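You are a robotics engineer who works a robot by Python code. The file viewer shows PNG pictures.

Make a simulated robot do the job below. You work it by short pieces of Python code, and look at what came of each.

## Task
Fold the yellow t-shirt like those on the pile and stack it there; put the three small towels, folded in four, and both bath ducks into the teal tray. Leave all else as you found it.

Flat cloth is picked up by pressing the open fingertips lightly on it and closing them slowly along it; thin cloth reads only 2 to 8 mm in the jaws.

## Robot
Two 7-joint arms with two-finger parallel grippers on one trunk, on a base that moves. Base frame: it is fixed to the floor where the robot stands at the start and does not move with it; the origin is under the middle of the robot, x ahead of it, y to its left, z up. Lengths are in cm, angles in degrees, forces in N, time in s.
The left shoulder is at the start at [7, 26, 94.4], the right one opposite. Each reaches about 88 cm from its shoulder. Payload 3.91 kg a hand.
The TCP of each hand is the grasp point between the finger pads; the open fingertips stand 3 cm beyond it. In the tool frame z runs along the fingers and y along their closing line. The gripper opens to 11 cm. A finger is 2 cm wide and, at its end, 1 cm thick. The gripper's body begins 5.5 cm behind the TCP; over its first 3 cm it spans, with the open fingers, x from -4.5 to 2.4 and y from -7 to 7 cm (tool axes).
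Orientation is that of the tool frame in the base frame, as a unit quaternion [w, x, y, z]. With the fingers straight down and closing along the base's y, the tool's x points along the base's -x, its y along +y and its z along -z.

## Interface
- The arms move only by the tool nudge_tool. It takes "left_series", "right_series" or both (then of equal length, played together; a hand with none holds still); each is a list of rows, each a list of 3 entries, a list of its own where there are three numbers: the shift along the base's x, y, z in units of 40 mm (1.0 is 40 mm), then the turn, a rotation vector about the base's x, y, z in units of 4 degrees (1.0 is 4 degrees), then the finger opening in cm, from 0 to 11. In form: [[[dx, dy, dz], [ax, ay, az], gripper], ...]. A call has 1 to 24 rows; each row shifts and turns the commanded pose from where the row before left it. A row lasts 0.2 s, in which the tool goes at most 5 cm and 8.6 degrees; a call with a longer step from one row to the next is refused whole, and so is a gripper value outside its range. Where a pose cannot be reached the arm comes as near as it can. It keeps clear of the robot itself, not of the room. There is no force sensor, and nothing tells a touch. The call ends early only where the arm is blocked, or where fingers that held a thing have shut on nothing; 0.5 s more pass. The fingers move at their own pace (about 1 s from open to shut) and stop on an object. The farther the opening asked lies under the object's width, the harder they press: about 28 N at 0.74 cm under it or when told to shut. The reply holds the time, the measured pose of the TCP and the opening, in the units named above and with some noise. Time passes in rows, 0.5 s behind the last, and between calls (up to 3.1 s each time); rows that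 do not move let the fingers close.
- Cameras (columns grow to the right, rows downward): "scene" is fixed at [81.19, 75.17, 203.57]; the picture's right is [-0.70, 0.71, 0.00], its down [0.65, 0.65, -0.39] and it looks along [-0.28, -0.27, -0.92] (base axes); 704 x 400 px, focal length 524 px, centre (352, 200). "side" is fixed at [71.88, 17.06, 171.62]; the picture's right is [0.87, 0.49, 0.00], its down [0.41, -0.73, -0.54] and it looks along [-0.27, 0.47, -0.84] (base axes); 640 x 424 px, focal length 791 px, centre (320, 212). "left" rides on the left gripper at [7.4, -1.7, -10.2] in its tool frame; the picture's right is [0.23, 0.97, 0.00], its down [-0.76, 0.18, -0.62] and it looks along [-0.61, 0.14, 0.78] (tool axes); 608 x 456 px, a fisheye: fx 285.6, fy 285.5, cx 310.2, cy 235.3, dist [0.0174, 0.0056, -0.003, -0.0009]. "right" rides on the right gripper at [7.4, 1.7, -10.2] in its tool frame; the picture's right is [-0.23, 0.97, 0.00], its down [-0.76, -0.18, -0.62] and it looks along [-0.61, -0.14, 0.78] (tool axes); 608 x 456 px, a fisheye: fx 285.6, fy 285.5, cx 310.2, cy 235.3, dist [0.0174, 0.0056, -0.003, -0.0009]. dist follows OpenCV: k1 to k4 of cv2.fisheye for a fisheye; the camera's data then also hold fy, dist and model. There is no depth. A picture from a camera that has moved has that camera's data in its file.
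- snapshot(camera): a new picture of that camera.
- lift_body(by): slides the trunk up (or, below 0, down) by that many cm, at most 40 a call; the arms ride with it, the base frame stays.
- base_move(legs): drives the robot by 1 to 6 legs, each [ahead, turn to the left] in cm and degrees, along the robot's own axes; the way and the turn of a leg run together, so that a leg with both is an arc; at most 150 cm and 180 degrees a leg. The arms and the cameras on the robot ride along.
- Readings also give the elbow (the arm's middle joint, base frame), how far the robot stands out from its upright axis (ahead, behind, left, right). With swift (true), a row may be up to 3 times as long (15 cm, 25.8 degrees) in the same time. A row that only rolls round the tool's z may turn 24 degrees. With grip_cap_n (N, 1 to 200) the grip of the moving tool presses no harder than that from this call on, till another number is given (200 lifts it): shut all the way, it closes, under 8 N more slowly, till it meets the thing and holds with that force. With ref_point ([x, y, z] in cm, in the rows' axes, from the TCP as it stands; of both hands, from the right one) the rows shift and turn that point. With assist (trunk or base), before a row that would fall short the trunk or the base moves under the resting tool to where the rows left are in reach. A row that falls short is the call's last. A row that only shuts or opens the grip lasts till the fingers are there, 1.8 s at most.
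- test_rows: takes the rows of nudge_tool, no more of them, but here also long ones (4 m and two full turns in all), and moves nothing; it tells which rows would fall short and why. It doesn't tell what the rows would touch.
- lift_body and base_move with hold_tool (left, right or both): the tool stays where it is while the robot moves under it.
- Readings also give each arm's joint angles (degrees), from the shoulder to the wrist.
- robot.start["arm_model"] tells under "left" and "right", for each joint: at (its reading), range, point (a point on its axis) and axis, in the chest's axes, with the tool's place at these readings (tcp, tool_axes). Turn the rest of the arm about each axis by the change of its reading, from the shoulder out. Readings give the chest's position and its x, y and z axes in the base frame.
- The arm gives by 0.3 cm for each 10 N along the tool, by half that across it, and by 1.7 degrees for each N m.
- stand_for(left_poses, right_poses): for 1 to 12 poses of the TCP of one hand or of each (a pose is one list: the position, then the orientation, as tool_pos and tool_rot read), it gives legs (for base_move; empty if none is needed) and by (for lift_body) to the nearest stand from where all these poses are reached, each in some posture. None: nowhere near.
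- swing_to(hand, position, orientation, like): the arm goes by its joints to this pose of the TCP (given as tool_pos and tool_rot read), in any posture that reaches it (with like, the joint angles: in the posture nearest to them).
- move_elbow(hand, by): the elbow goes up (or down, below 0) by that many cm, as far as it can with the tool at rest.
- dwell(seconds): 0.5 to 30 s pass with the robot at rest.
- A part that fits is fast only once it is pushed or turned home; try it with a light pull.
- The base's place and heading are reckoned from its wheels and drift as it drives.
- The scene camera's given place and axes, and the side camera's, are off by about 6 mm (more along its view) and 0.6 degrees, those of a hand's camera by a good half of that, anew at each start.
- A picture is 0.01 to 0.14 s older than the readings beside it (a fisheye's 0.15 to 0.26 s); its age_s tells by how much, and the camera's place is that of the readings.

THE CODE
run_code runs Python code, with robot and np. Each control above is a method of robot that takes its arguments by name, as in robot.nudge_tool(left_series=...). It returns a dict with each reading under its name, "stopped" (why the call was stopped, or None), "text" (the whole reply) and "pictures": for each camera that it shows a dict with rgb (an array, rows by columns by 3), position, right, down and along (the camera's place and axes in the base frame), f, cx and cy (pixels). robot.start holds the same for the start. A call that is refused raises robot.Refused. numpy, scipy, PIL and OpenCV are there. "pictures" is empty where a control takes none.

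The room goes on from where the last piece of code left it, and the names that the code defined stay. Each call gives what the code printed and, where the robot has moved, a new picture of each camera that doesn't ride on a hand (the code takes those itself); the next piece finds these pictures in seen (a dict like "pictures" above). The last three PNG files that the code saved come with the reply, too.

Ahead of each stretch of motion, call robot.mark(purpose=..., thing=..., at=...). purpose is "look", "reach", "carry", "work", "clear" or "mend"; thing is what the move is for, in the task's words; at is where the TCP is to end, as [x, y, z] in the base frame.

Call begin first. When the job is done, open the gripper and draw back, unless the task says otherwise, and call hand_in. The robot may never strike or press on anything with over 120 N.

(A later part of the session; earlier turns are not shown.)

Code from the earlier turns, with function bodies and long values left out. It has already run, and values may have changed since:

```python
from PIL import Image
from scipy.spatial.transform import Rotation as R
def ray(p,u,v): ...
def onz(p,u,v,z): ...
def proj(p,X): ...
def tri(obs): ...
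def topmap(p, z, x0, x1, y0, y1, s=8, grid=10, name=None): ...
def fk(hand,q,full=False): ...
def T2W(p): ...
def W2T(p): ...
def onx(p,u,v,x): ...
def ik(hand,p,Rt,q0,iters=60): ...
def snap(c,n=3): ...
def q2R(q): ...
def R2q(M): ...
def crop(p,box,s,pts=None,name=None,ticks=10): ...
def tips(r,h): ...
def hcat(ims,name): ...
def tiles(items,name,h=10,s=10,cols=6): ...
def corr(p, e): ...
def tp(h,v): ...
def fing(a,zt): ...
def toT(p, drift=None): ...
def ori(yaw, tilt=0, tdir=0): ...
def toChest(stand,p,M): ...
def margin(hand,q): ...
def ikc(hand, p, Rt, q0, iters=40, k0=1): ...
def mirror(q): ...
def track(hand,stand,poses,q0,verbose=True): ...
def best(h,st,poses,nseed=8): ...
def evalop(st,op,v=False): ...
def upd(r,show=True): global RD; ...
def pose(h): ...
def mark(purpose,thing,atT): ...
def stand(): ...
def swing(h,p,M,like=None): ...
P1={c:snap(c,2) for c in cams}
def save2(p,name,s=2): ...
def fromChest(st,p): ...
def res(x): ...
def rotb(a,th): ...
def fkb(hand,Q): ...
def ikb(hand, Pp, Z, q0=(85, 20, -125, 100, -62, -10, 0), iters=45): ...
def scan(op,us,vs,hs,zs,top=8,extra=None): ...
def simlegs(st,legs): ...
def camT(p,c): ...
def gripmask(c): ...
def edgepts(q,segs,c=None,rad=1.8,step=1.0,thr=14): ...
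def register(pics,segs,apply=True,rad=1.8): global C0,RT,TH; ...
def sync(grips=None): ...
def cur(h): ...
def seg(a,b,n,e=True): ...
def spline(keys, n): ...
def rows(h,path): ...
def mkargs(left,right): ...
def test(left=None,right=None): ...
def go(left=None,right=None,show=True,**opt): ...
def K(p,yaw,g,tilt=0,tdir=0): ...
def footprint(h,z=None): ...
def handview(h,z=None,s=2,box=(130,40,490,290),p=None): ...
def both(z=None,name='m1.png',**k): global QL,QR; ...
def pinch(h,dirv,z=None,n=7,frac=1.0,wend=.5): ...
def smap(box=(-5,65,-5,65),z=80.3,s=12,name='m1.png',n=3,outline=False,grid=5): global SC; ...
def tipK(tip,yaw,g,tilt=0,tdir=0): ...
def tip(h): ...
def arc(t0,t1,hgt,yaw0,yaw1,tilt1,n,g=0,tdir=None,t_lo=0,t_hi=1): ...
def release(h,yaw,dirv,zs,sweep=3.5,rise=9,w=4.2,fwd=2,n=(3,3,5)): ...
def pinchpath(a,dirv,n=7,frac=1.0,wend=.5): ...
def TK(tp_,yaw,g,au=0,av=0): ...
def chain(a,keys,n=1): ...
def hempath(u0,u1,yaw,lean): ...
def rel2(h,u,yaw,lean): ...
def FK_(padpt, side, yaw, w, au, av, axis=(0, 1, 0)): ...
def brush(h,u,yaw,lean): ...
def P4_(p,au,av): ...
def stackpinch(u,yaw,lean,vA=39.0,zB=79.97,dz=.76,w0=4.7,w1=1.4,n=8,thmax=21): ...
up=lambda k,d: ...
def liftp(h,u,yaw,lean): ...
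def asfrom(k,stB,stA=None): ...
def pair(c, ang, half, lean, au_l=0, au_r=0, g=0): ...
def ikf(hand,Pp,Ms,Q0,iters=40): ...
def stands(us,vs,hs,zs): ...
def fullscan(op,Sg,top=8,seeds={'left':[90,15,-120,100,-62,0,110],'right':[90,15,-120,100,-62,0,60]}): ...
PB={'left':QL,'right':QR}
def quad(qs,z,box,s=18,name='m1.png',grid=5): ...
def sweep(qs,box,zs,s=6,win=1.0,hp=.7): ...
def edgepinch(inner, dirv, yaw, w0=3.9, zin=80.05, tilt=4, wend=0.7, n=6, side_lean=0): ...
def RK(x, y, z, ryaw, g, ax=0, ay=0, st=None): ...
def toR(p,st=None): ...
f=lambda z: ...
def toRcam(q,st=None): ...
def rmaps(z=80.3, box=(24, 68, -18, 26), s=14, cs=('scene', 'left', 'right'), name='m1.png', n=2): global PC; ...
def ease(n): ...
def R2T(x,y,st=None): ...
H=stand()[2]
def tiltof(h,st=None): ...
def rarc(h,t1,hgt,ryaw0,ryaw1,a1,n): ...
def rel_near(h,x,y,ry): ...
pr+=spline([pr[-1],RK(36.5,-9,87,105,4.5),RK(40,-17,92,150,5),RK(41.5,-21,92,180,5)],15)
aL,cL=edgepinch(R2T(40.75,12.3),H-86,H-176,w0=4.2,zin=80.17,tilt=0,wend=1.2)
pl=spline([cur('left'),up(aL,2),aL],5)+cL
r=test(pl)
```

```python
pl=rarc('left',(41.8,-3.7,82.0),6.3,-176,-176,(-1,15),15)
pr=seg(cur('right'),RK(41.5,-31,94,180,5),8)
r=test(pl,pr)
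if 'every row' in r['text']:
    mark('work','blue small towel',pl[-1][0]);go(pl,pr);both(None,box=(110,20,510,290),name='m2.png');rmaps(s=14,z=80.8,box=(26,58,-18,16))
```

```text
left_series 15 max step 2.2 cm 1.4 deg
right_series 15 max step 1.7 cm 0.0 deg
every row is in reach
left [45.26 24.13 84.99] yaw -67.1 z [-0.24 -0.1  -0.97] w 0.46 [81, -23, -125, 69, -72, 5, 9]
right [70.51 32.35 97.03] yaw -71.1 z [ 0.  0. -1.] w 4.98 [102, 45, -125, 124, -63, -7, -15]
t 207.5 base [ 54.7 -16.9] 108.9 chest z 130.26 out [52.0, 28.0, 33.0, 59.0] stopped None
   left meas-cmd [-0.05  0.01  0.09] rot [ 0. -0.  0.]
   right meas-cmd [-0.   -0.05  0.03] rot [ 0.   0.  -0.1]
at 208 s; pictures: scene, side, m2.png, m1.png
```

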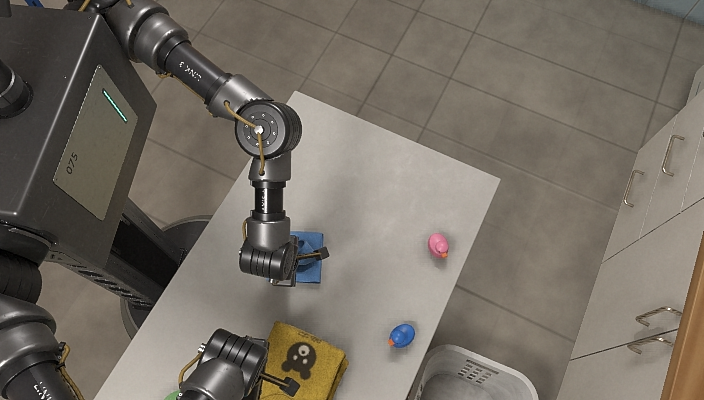

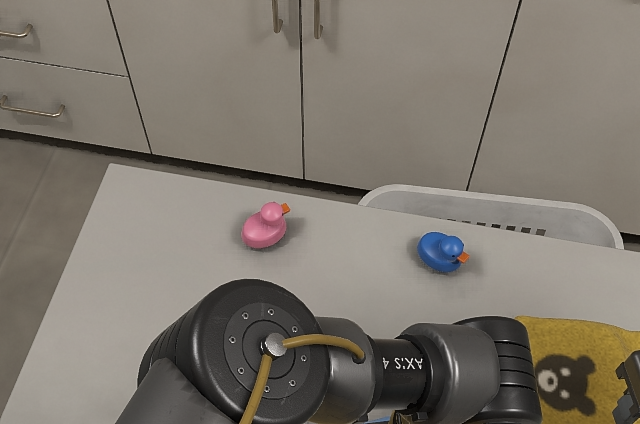

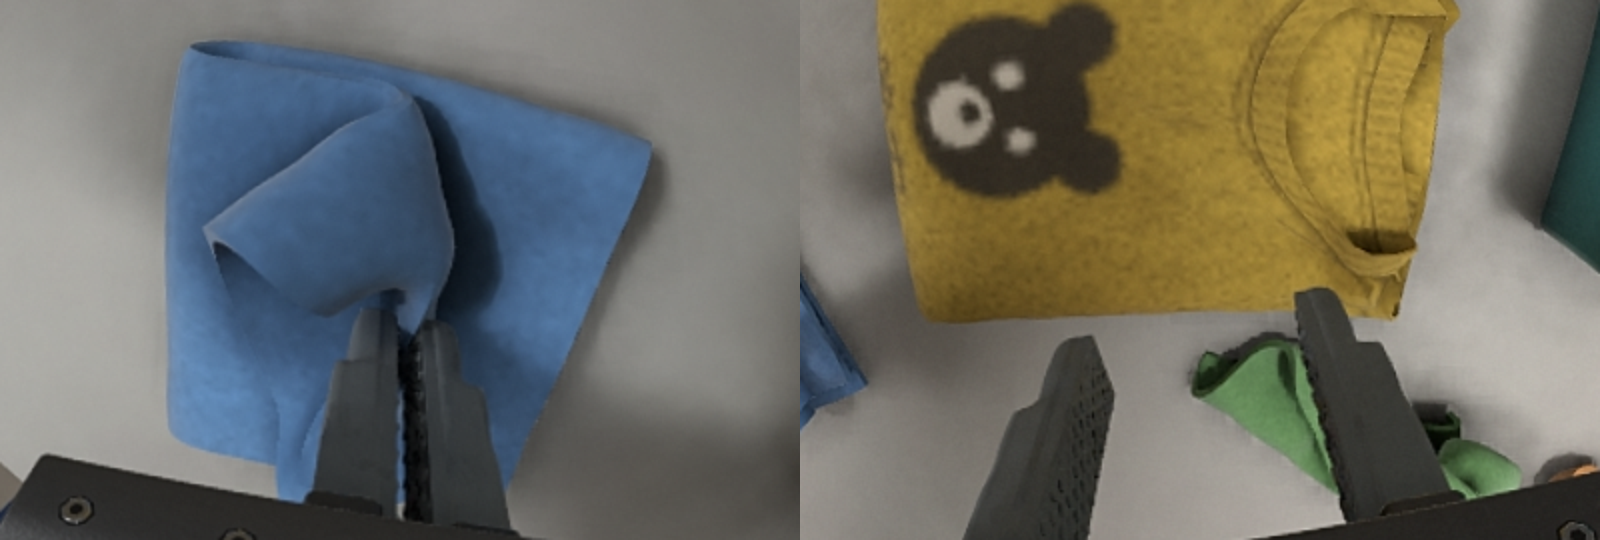

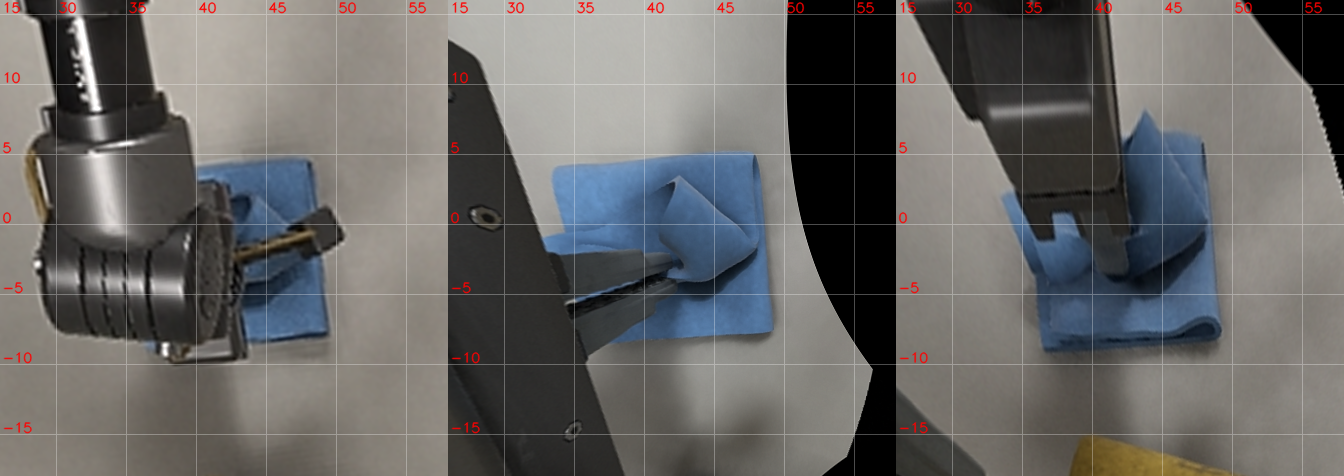

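```python
pl=chain(cur('left'),[RK(41.95,-5.9,82.3,-176,4.4,0,4),RK(42.2,-9.8,82.3,-176,4.4,0,-10)],4)
pl+=spline([pl[-1],RK(42.2,-9.6,86,-176,4.4,0,-9),RK(42,-2,91,-176,4.4,0,-2),RK(42,10,92,-170,4.4)],11)
r=test(pl)
if 'every row' in r['text']:
    mark('clear','blue small towel',pl[-1][0]);go(pl);both(None,box=(110,20,510,290),name='m2.png');rmaps(s=14,z=81.5,box=(26,58,-18,16))
```

```text
left_series 19 max step 3.5 cm 3.5 deg
every row is in reach
left [31.51 19.53 94.96] yaw -61.1 z [-0.    0.01 -1.  ] w 4.42 [93, 12, -114, 115, -68, -7, 20]
right [70.43 32.35 97.  ] yaw -71.1 z [ 0.  0. -1.] w 4.98 [102, 45, -125, 124, -63, -7, -15]
t 211.7 base [ 54.7 -16.9] 108.9 chest z 130.22 out [52.0, 28.0, 39.0, 59.0] stopped None
   left meas-cmd [-0.06 -0.03 -0.04] rot [ 0.3  0.  -0.1]
at 212 s; pictures: scene, side, m2.png, m1.png
```

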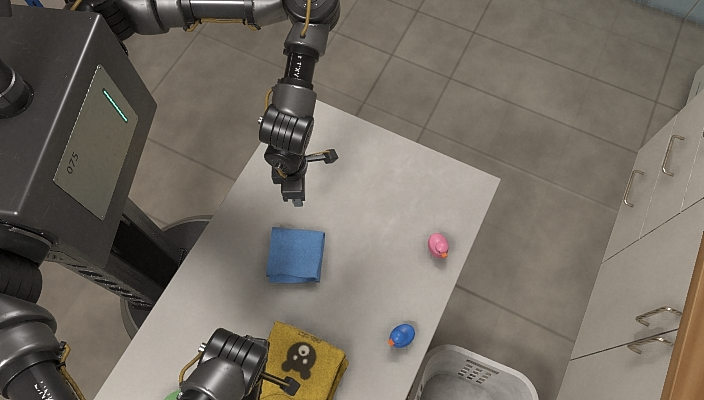

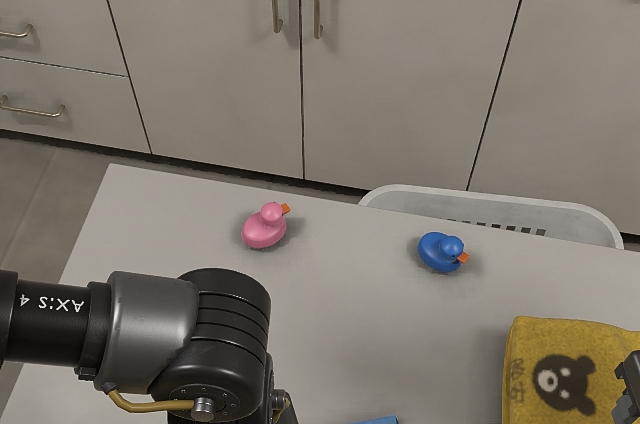

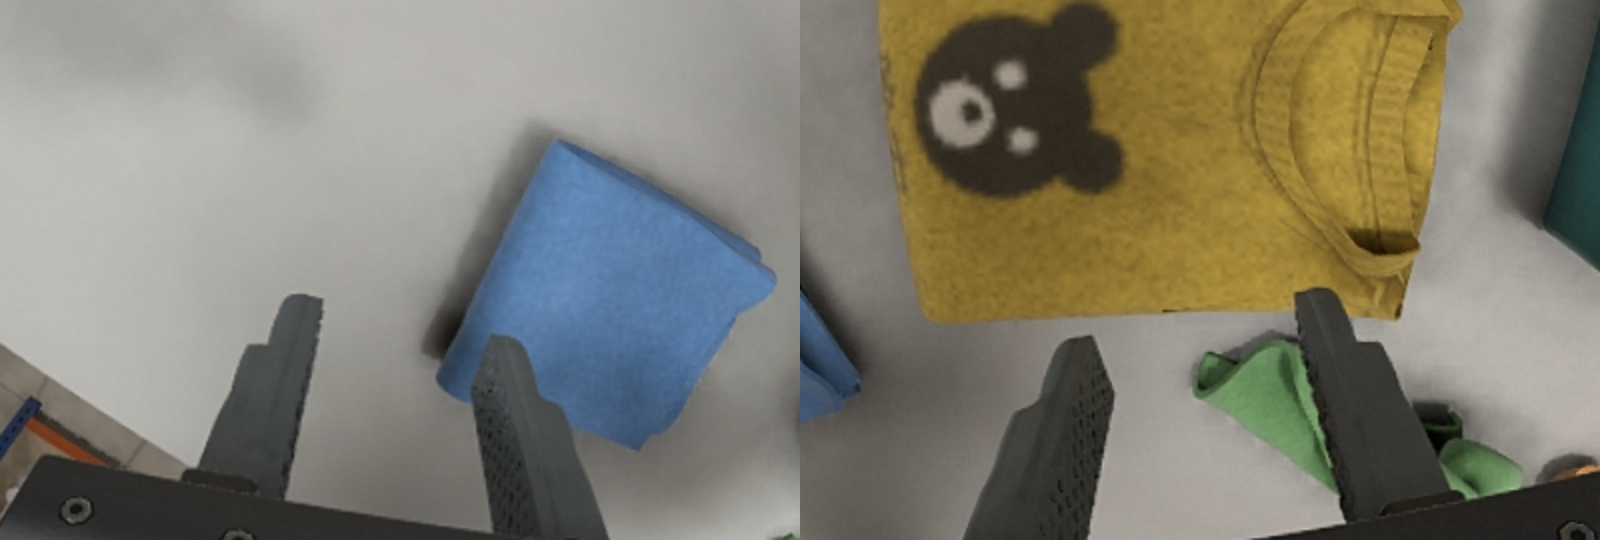

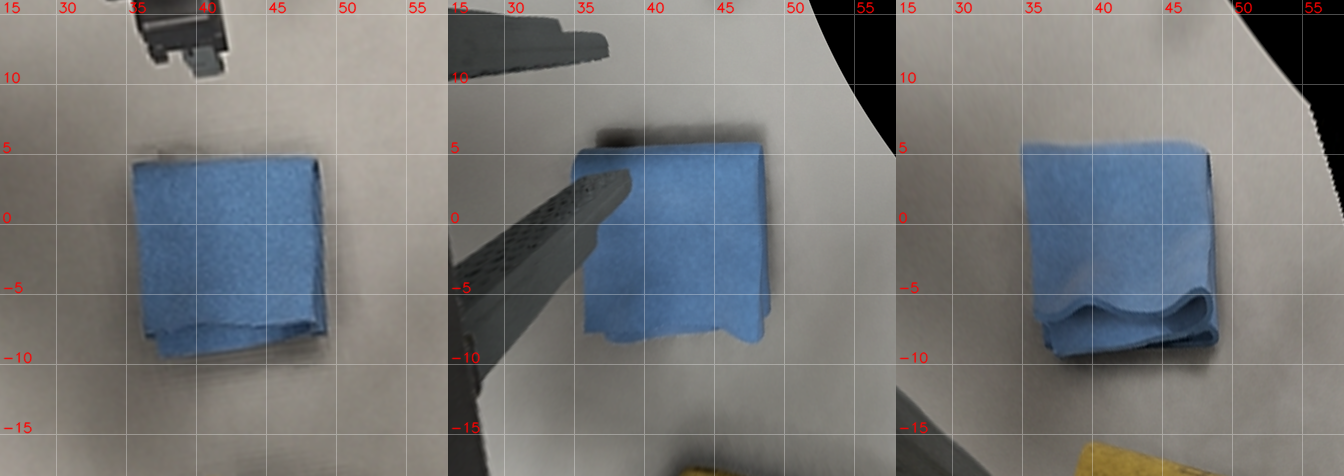

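```python
s=1.6
TR=np.array([onz(PB['left'],a/s-.2,b/s-.2,88.75) for a,b in[(207,141),(46,153),(97,316),(241,337)]]);print(TR.round(1));print(np.array([toR(t) for t in TR]).round(1))
topmap(PB['left'],88.75,82,118,28,66,s=20,grid=5,name='m1.png');crop(PB['left'],(20,60,180,220),6,name='m2.png')
```

```text
[[ 88.5  35.   88.8]
 [112.2  35.5  88.8]
 [112.6  59.3  88.8]
 [ 88.3  59.   88.8]]
[[ 38.1 -48.8  88.8]
 [ 30.9 -71.4  88.8]
 [ 53.3 -79.5  88.8]
 [ 60.9 -56.4  88.8]]
at 212 s; pictures: m1.png, m2.png
```

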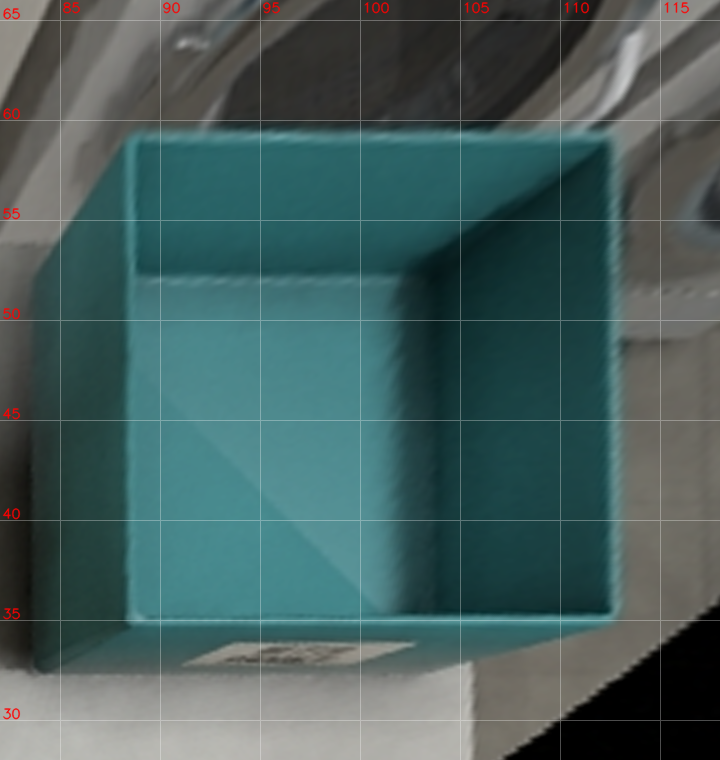

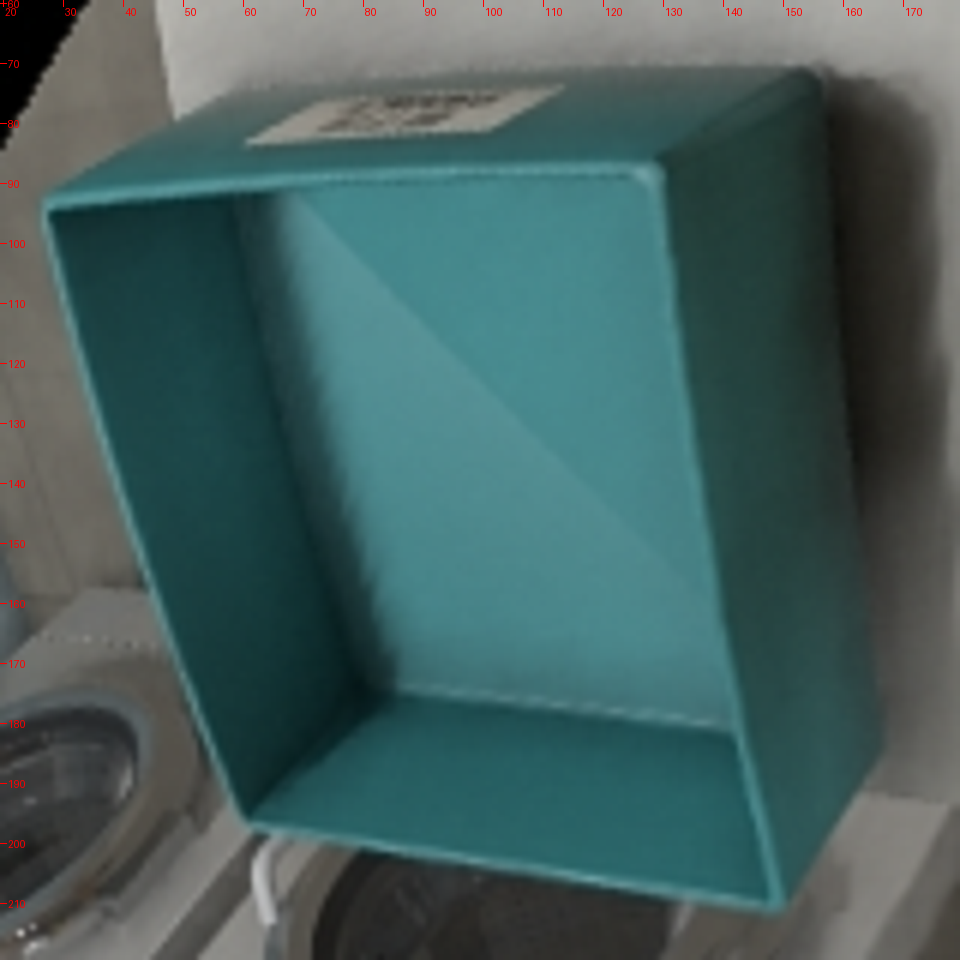

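```python
def stackpinch2(inner,dirv,yaw,w0=4.4,zB=80.3,dz=.55,w1=1.5,n=7,thmax=14):
    d=np.array([np.cos(np.radians(dirv)),np.sin(np.radians(dirv)),0])
    def P_(w,g=None):
        th=min(np.degrees(np.arcsin(dz/(w+.85))),thmax);zA=zB+(w+.85)*np.sin(np.radians(th))
        k=FK_((inner[0],inner[1],zA),-1,yaw,w,d[0]*th,d[1]*th,axis=d);return (k[0],k[1],w if g is None else g)
    ws=np.linspace(w0,w1,n+1)
    return P_(w0),[P_(ws[i],ws[i-1]) for i in range(1,n+1)]+[P_(w1),P_(w1,0)]
aR,cR=stackpinch2(R2T(42.0,-3.6),H+94,H+184)
pr=spline([cur('right'),RK(42,-14,92.5,183,4.4,0,4),up(aR,4.2)],12)
pl=seg(cur('left'),RK(42,22,93,-150,4.4),12)
r=test(pl+[pl[-1]]*11,pr+seg(pr[-1],aR,2)+cR)
if 'every row' in r['text']:
    mark('reach','blue small towel',pr[-1][0]);go(pl,pr);both(80.8,box=(110,20,510,290))
```

```text
left_series 23 max step 1.4 cm 2.3 deg
right_series 23 max step 3.0 cm 2.1 deg
every row is in reach
left [20.16 15.69 95.96] yaw -41.2 z [ 0.  0. -1.] w 4.42 [94, 32, -115, 122, -69, -9, 28]
right [46.61 24.92 87.75] yaw -67.3 z [-0.09 -0.04 -0.99] w 4.29 [85, 9, -119, 104, -56, -12, -1]
t 214.6 base [ 54.7 -16.9] 108.9 chest z 130.26 out [52.0, 28.0, 51.0, 36.0] stopped None
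   left meas-cmd [-0.06  0.02 -0.04] rot [ 0.2 -0.1 -0.1]
   right meas-cmd [-0.13 -0.03 -0.05] rot [ 0.1 -0.2 -0.2]
at 215 s; pictures: scene, side, m1.png
```

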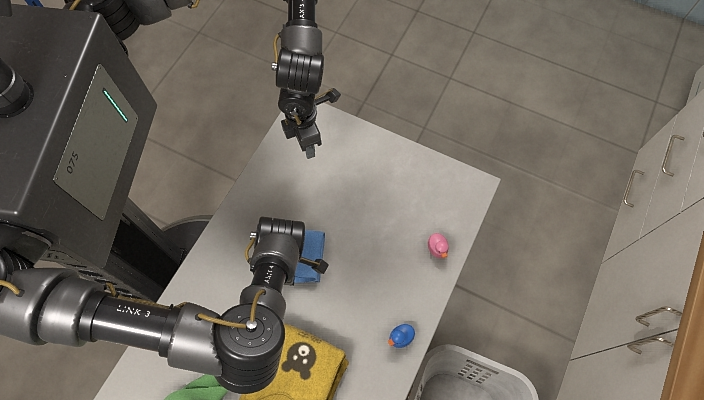

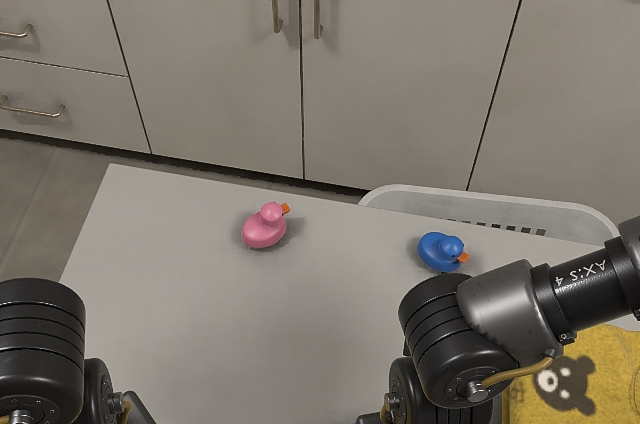

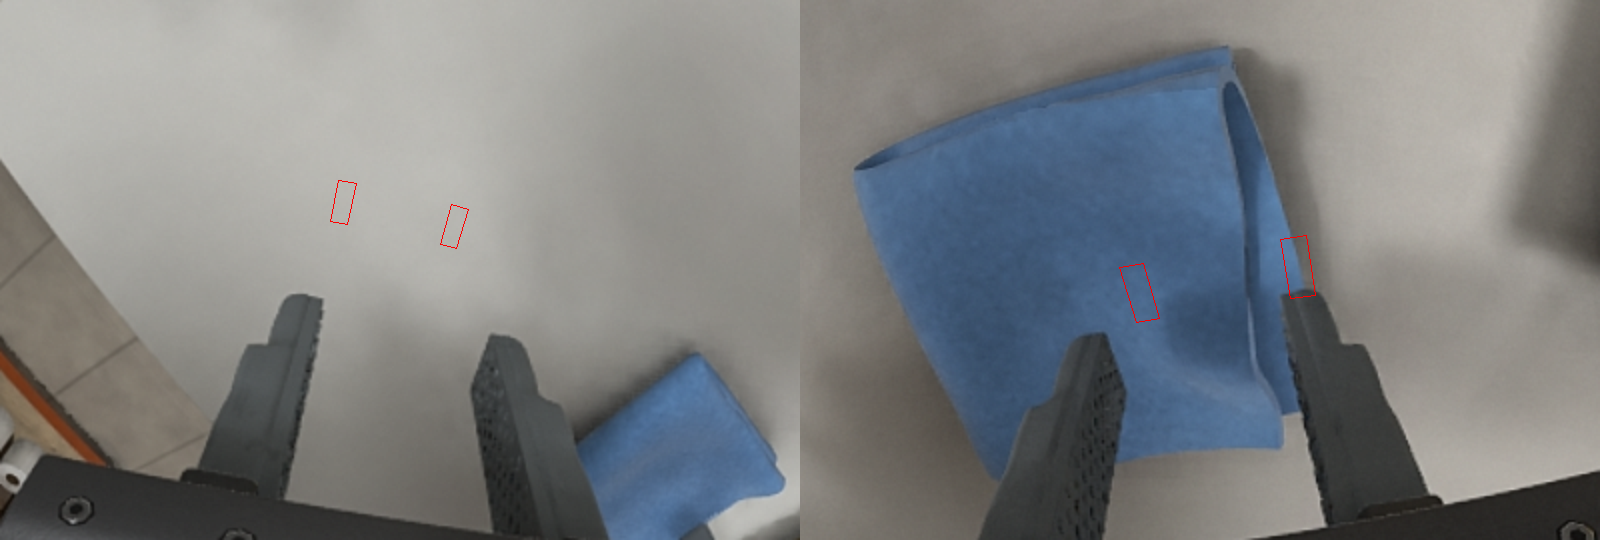

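```python
aR,cR=stackpinch2(R2T(41.8,-3.3),H+94,H+184,w0=4.3,zB=80.25)
pr=seg(cur('right'),aR,5)+cR
mark('work','blue small towel',pr[-1][0]);go(None,pr);both(None,box=(110,20,510,290))
```

```text
left [20.19 15.65 95.98] yaw -41.2 z [ 0.  0. -1.] w 4.42 [96, 32, -116, 123, -68, -8, 28]
right [45.44 24.27 83.91] yaw -67.2 z [-0.22 -0.09 -0.97] w 1.39 [80, 12, -120, 102, -46, -14, -10]
t 217.7 base [ 54.7 -16.9] 108.9 chest z 129.59 out [52.0, 28.0, 51.0, 38.0] stopped None
   right meas-cmd [-0.1   0.02  0.37] rot [-0.2  0.1 -0.1]
at 218 s; pictures: scene, side, m1.png
```

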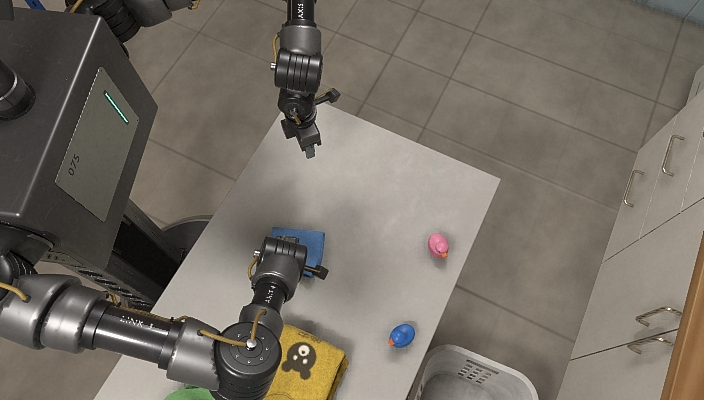

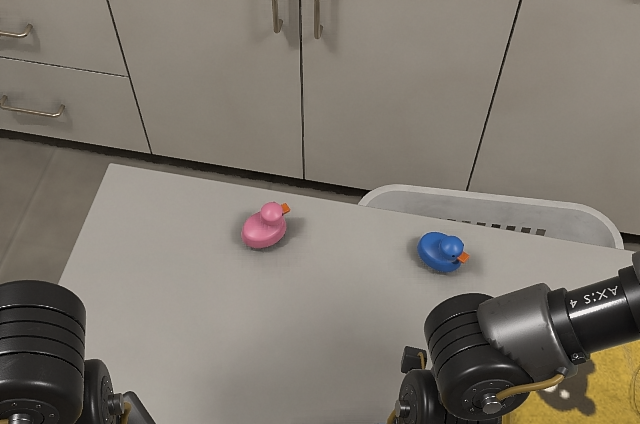

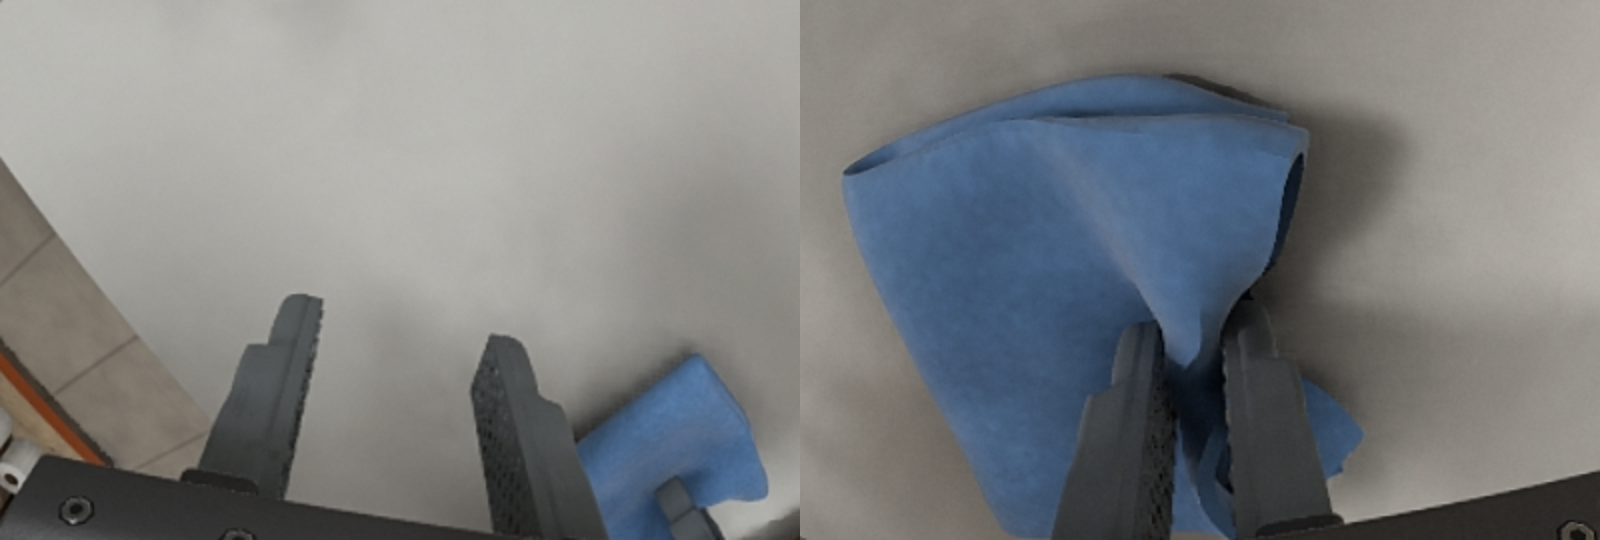

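```python
pr=spline([cur('right'),RK(42,-3.5,86,184,0,0,10),RK(44,-7,99,180,0,0,4)],9)
mark('carry','blue small towel',pr[-1][0]);go(None,pr);both(None,box=(110,20,560,290))
```

```text
left [20.16 15.7  95.95] yaw -41.2 z [ 0.  0. -1.] w 4.42 [96, 32, -116, 123, -68, -8, 28]
right [ 47.12  26.97 102.04] yaw -71.0 z [-0.07 -0.02 -1.  ] w 1.35 [102, 12, -110, 115, -65, 3, 11]
t 220.0 base [ 54.7 -16.9] 108.9 chest z 129.63 out [54.0, 28.0, 51.0, 38.0] stopped None
   right meas-cmd [-0.08 -0.07  0.05] rot [0.1 0.2 0. ]
at 220 s; pictures: scene, side, m1.png
```

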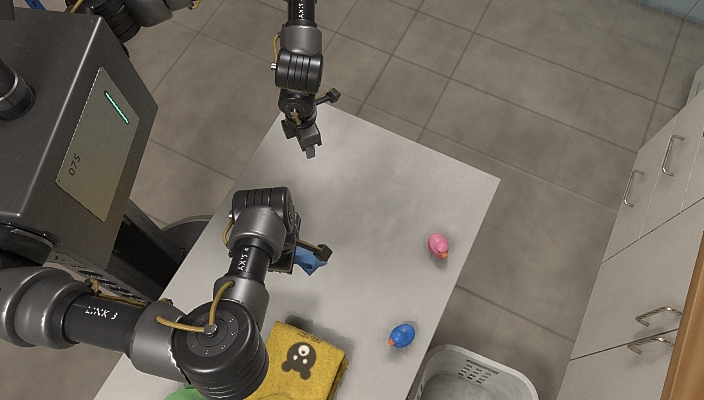

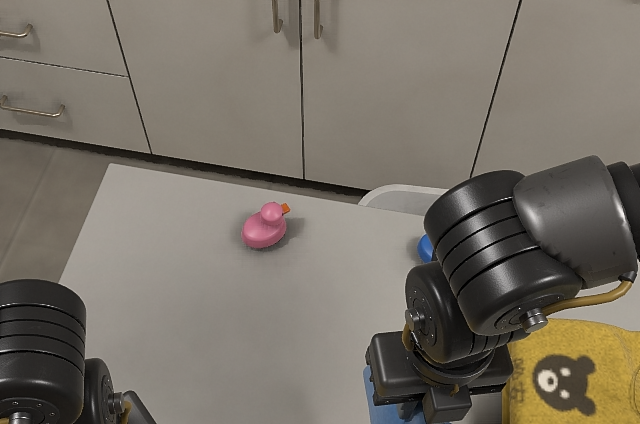

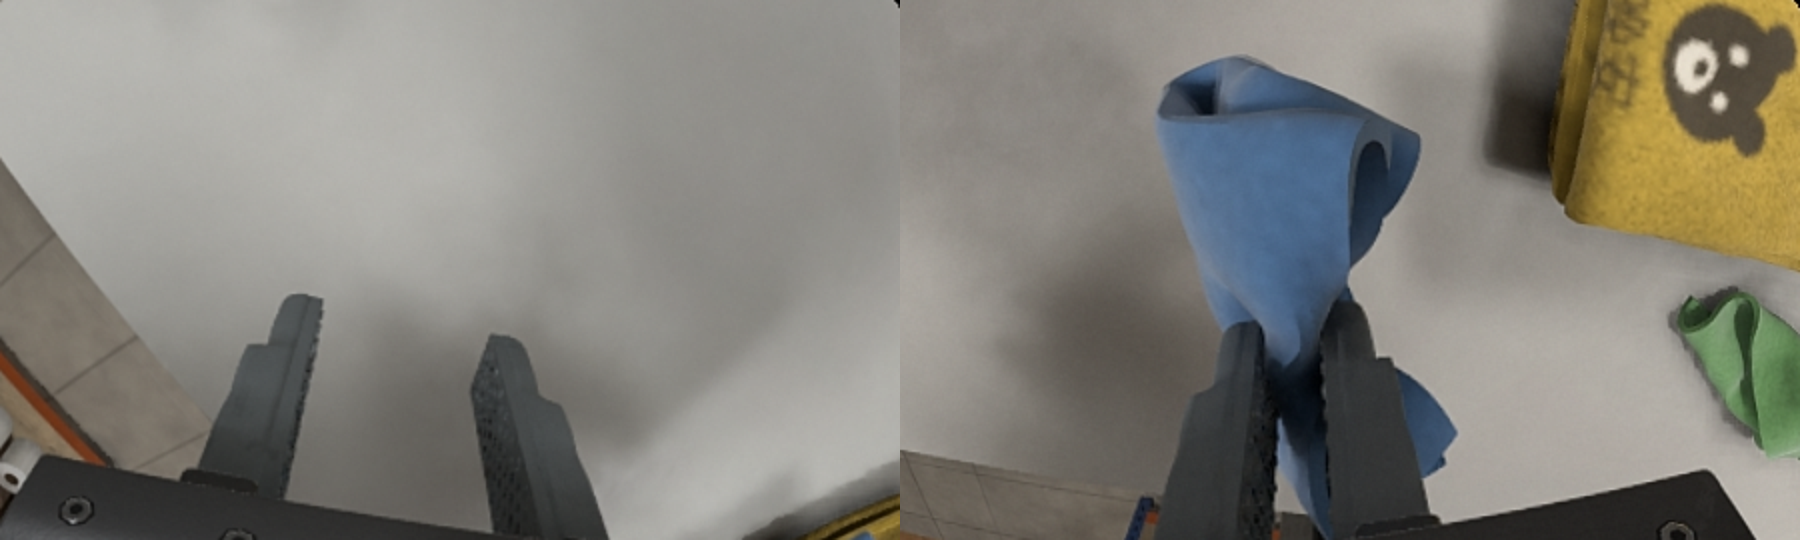

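```python
pr=spline([cur('right'),TK((65,33,101.5),-78,0,-7,0),TK((85,40,101.5),-87,0,-12,0),TK((95.3,43,99),-90,0,-18,0)],17)
lay=[TK((95.3,43,88.5),-90,0,-20,0),TK((97.5,43,84.5),-90,0,-18,0),TK((99,43,81.6),-90,0,-14,0),TK((101,43,81.6),-90,5,-5,0)]
r=test(None,pr+lay)
if 'every row' in r['text']:
    mark('carry','blue small towel',pr[-1][0]);go(None,pr);QR=camT(snap('right',1),'right');save2(QR,'m2.png',1.6);quad([QR],88.75,(80,120,26,66),name='m1.png')
```

```text
right_series 21 max step 10.5 cm 9.0 deg
every row is in reach
left [20.18 15.71 95.95] yaw -41.2 z [ 0.  0. -1.] w 4.42 [96, 32, -116, 123, -68, -8, 29]
right [ 96.25  42.96 101.85] yaw -90.1 z [-0.3  -0.   -0.95] w 1.29 [110, 78, -121, 85, -71, 21, -63]
t 224.3 base [ 54.7 -16.9] 108.9 chest z 129.6 out [51.0, 28.0, 51.0, 69.0] stopped None
   right meas-cmd [ 0.02 -0.04 -0.  ] rot [-0.1 -0.3 -0.1]
at 224 s; pictures: scene, side, m2.png, m1.png
```

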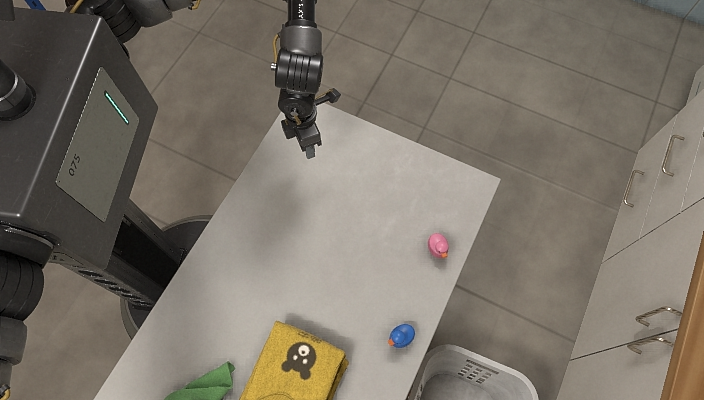

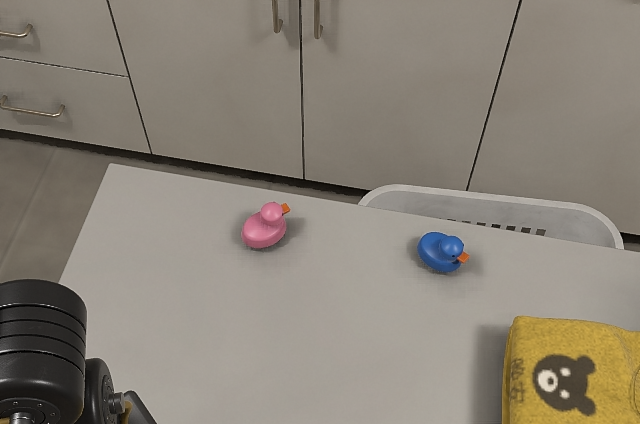

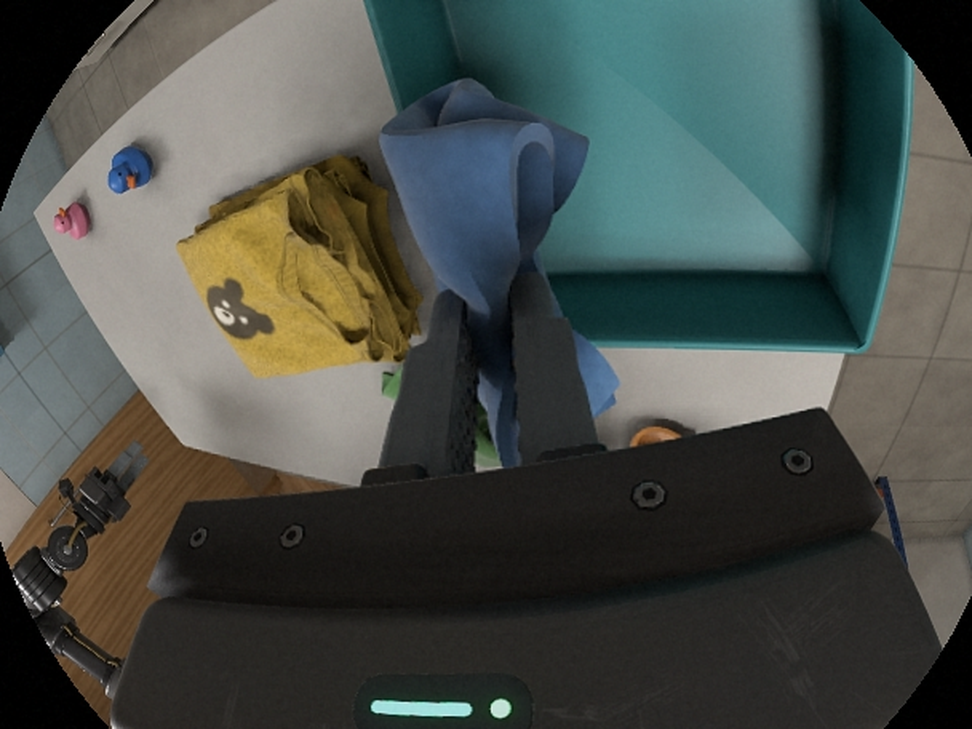

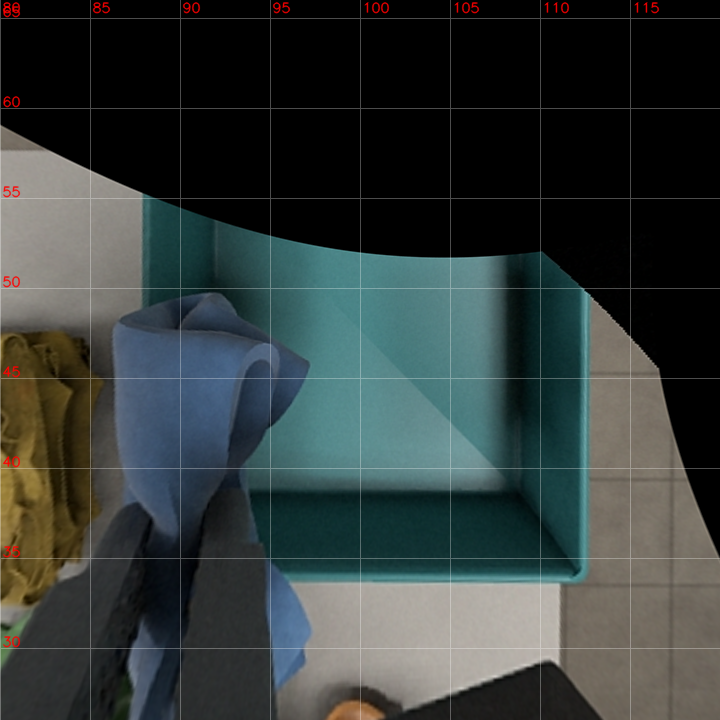

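```python
pr=spline([cur('right'),TK((97,42.5,94),-90,0,-16,0),TK((96.3,42.4,88),-90,0,-20,0),TK((97.8,42.4,84.3),-90,0,-18,0),TK((99.4,42.4,81.9),-90,0,-14,0)],13)
r=test(None,pr)
mark('carry','blue small towel',pr[-1][0]);go(None,pr);QR=camT(snap('right',1),'right');save2(QR,'m2.png',1.6)
```

```text
right_series 13 max step 1.9 cm 1.8 deg
every row is in reach
left [20.08 15.6  95.94] yaw -41.2 z [ 0.  0. -1.] w 4.42 [96, 32, -116, 123, -68, -8, 28]
right [99.84 42.34 85.15] yaw -90.2 z [-0.25  0.   -0.97] w 1.25 [82, 71, -125, 71, -42, 23, -64]
t 227.3 base [ 54.7 -16.9] 108.9 chest z 129.61 out [50.0, 28.0, 51.0, 71.0] stopped None
   right meas-cmd [-0.29 -0.06  0.34] rot [ 0.1  0.6 -0.2]
at 227 s; pictures: scene, side, m2.png
```

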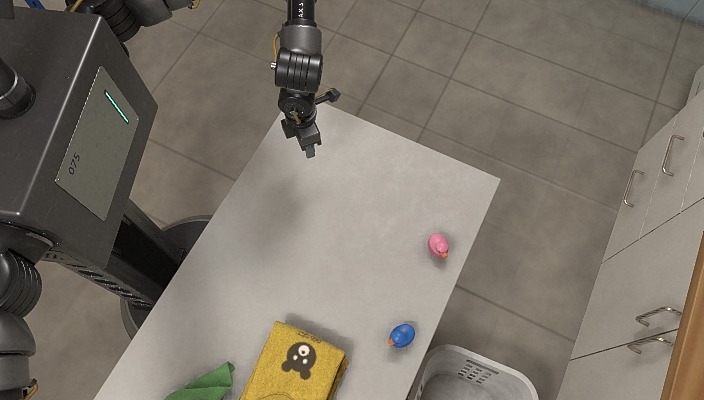

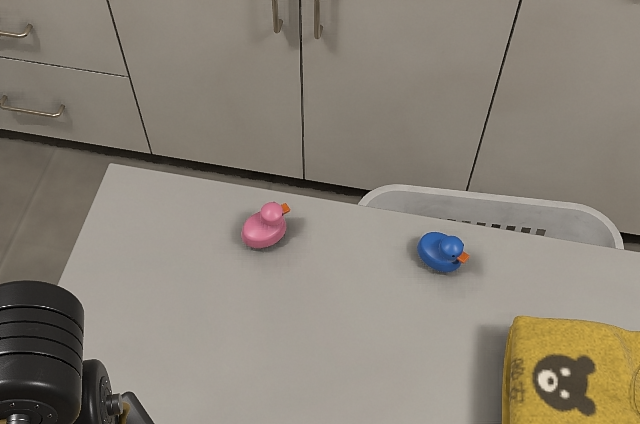

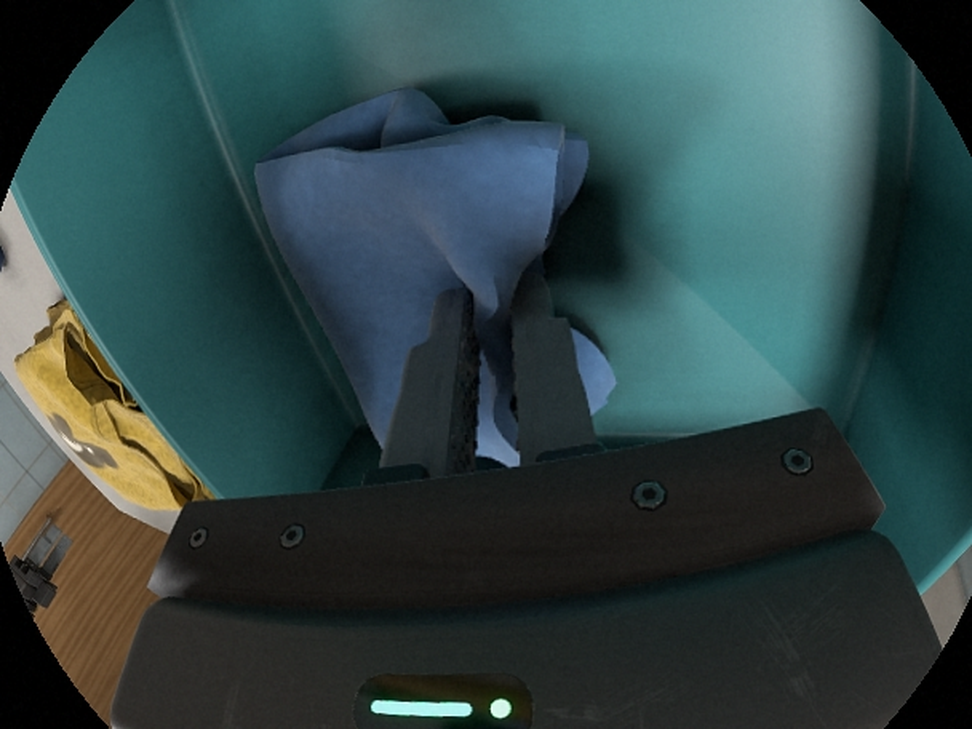

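```python
pr=[FK_((98.6,42.4,82.3),-1,-90,w,-t,0,axis=(-1,0,0)) for w,t in zip(np.linspace(1.8,6.2,6),np.linspace(14,11,6))]
pr+=spline([pr[-1],TK((101.5,42.4,86),-90,6.2,-8,0),TK((99,40,94),-90,6.2,0,0)],8)
r=test(None,pr)
mark('clear','blue small towel',pr[-1][0]);go(None,pr);QR=camT(snap('right',1),'right');crop(QR,(150,20,480,290),4,name='m2.png')
```

```text
right_series 14 max step 2.2 cm 2.0 deg
every row is in reach
left [20.19 15.7  95.96] yaw -41.2 z [ 0.  0. -1.] w 4.42 [96, 32, -116, 123, -68, -8, 29]
right [98.97 40.01 97.04] yaw -90.1 z [-0.  0. -1.] w 6.2 [99, 79, -114, 94, -74, 1, -57]
t 230.6 base [ 54.7 -16.9] 108.9 chest z 129.58 out [50.0, 28.0, 51.0, 69.0] stopped None
   right meas-cmd [-0.03  0.01  0.04] rot [ 0.3  0.2 -0.1]
at 231 s; pictures: scene, side, m2.png
```

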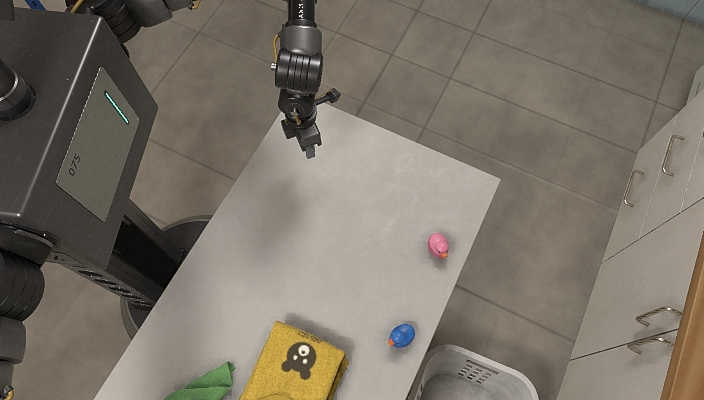

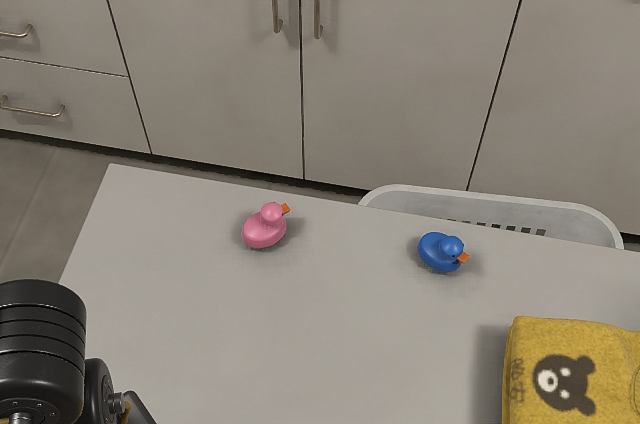

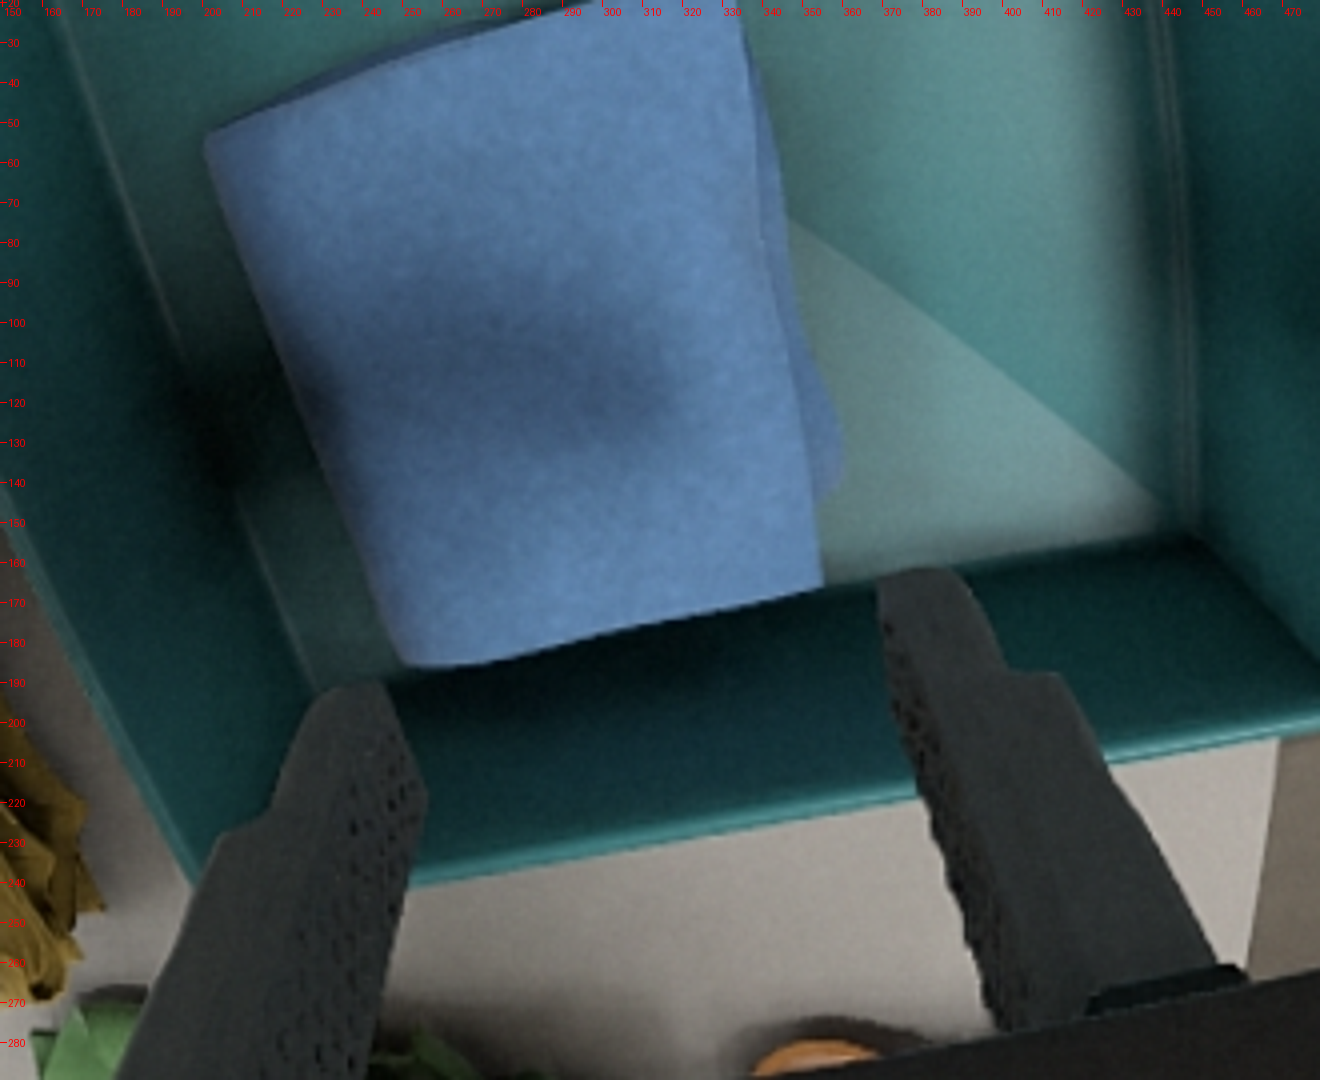

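```python
PT1=QR
a=topmap(QR,82.3,84,116,30,56,s=20,grid=5);b=topmap(QR,88.75,84,116,30,56,s=20,grid=5);Image.fromarray(np.hstack([a,b])).save('m1.png')
crop(P1['scene'],(150,350,250,400),10,name='m2.png')
```

```text
at 231 s; pictures: m1.png, m2.png
```

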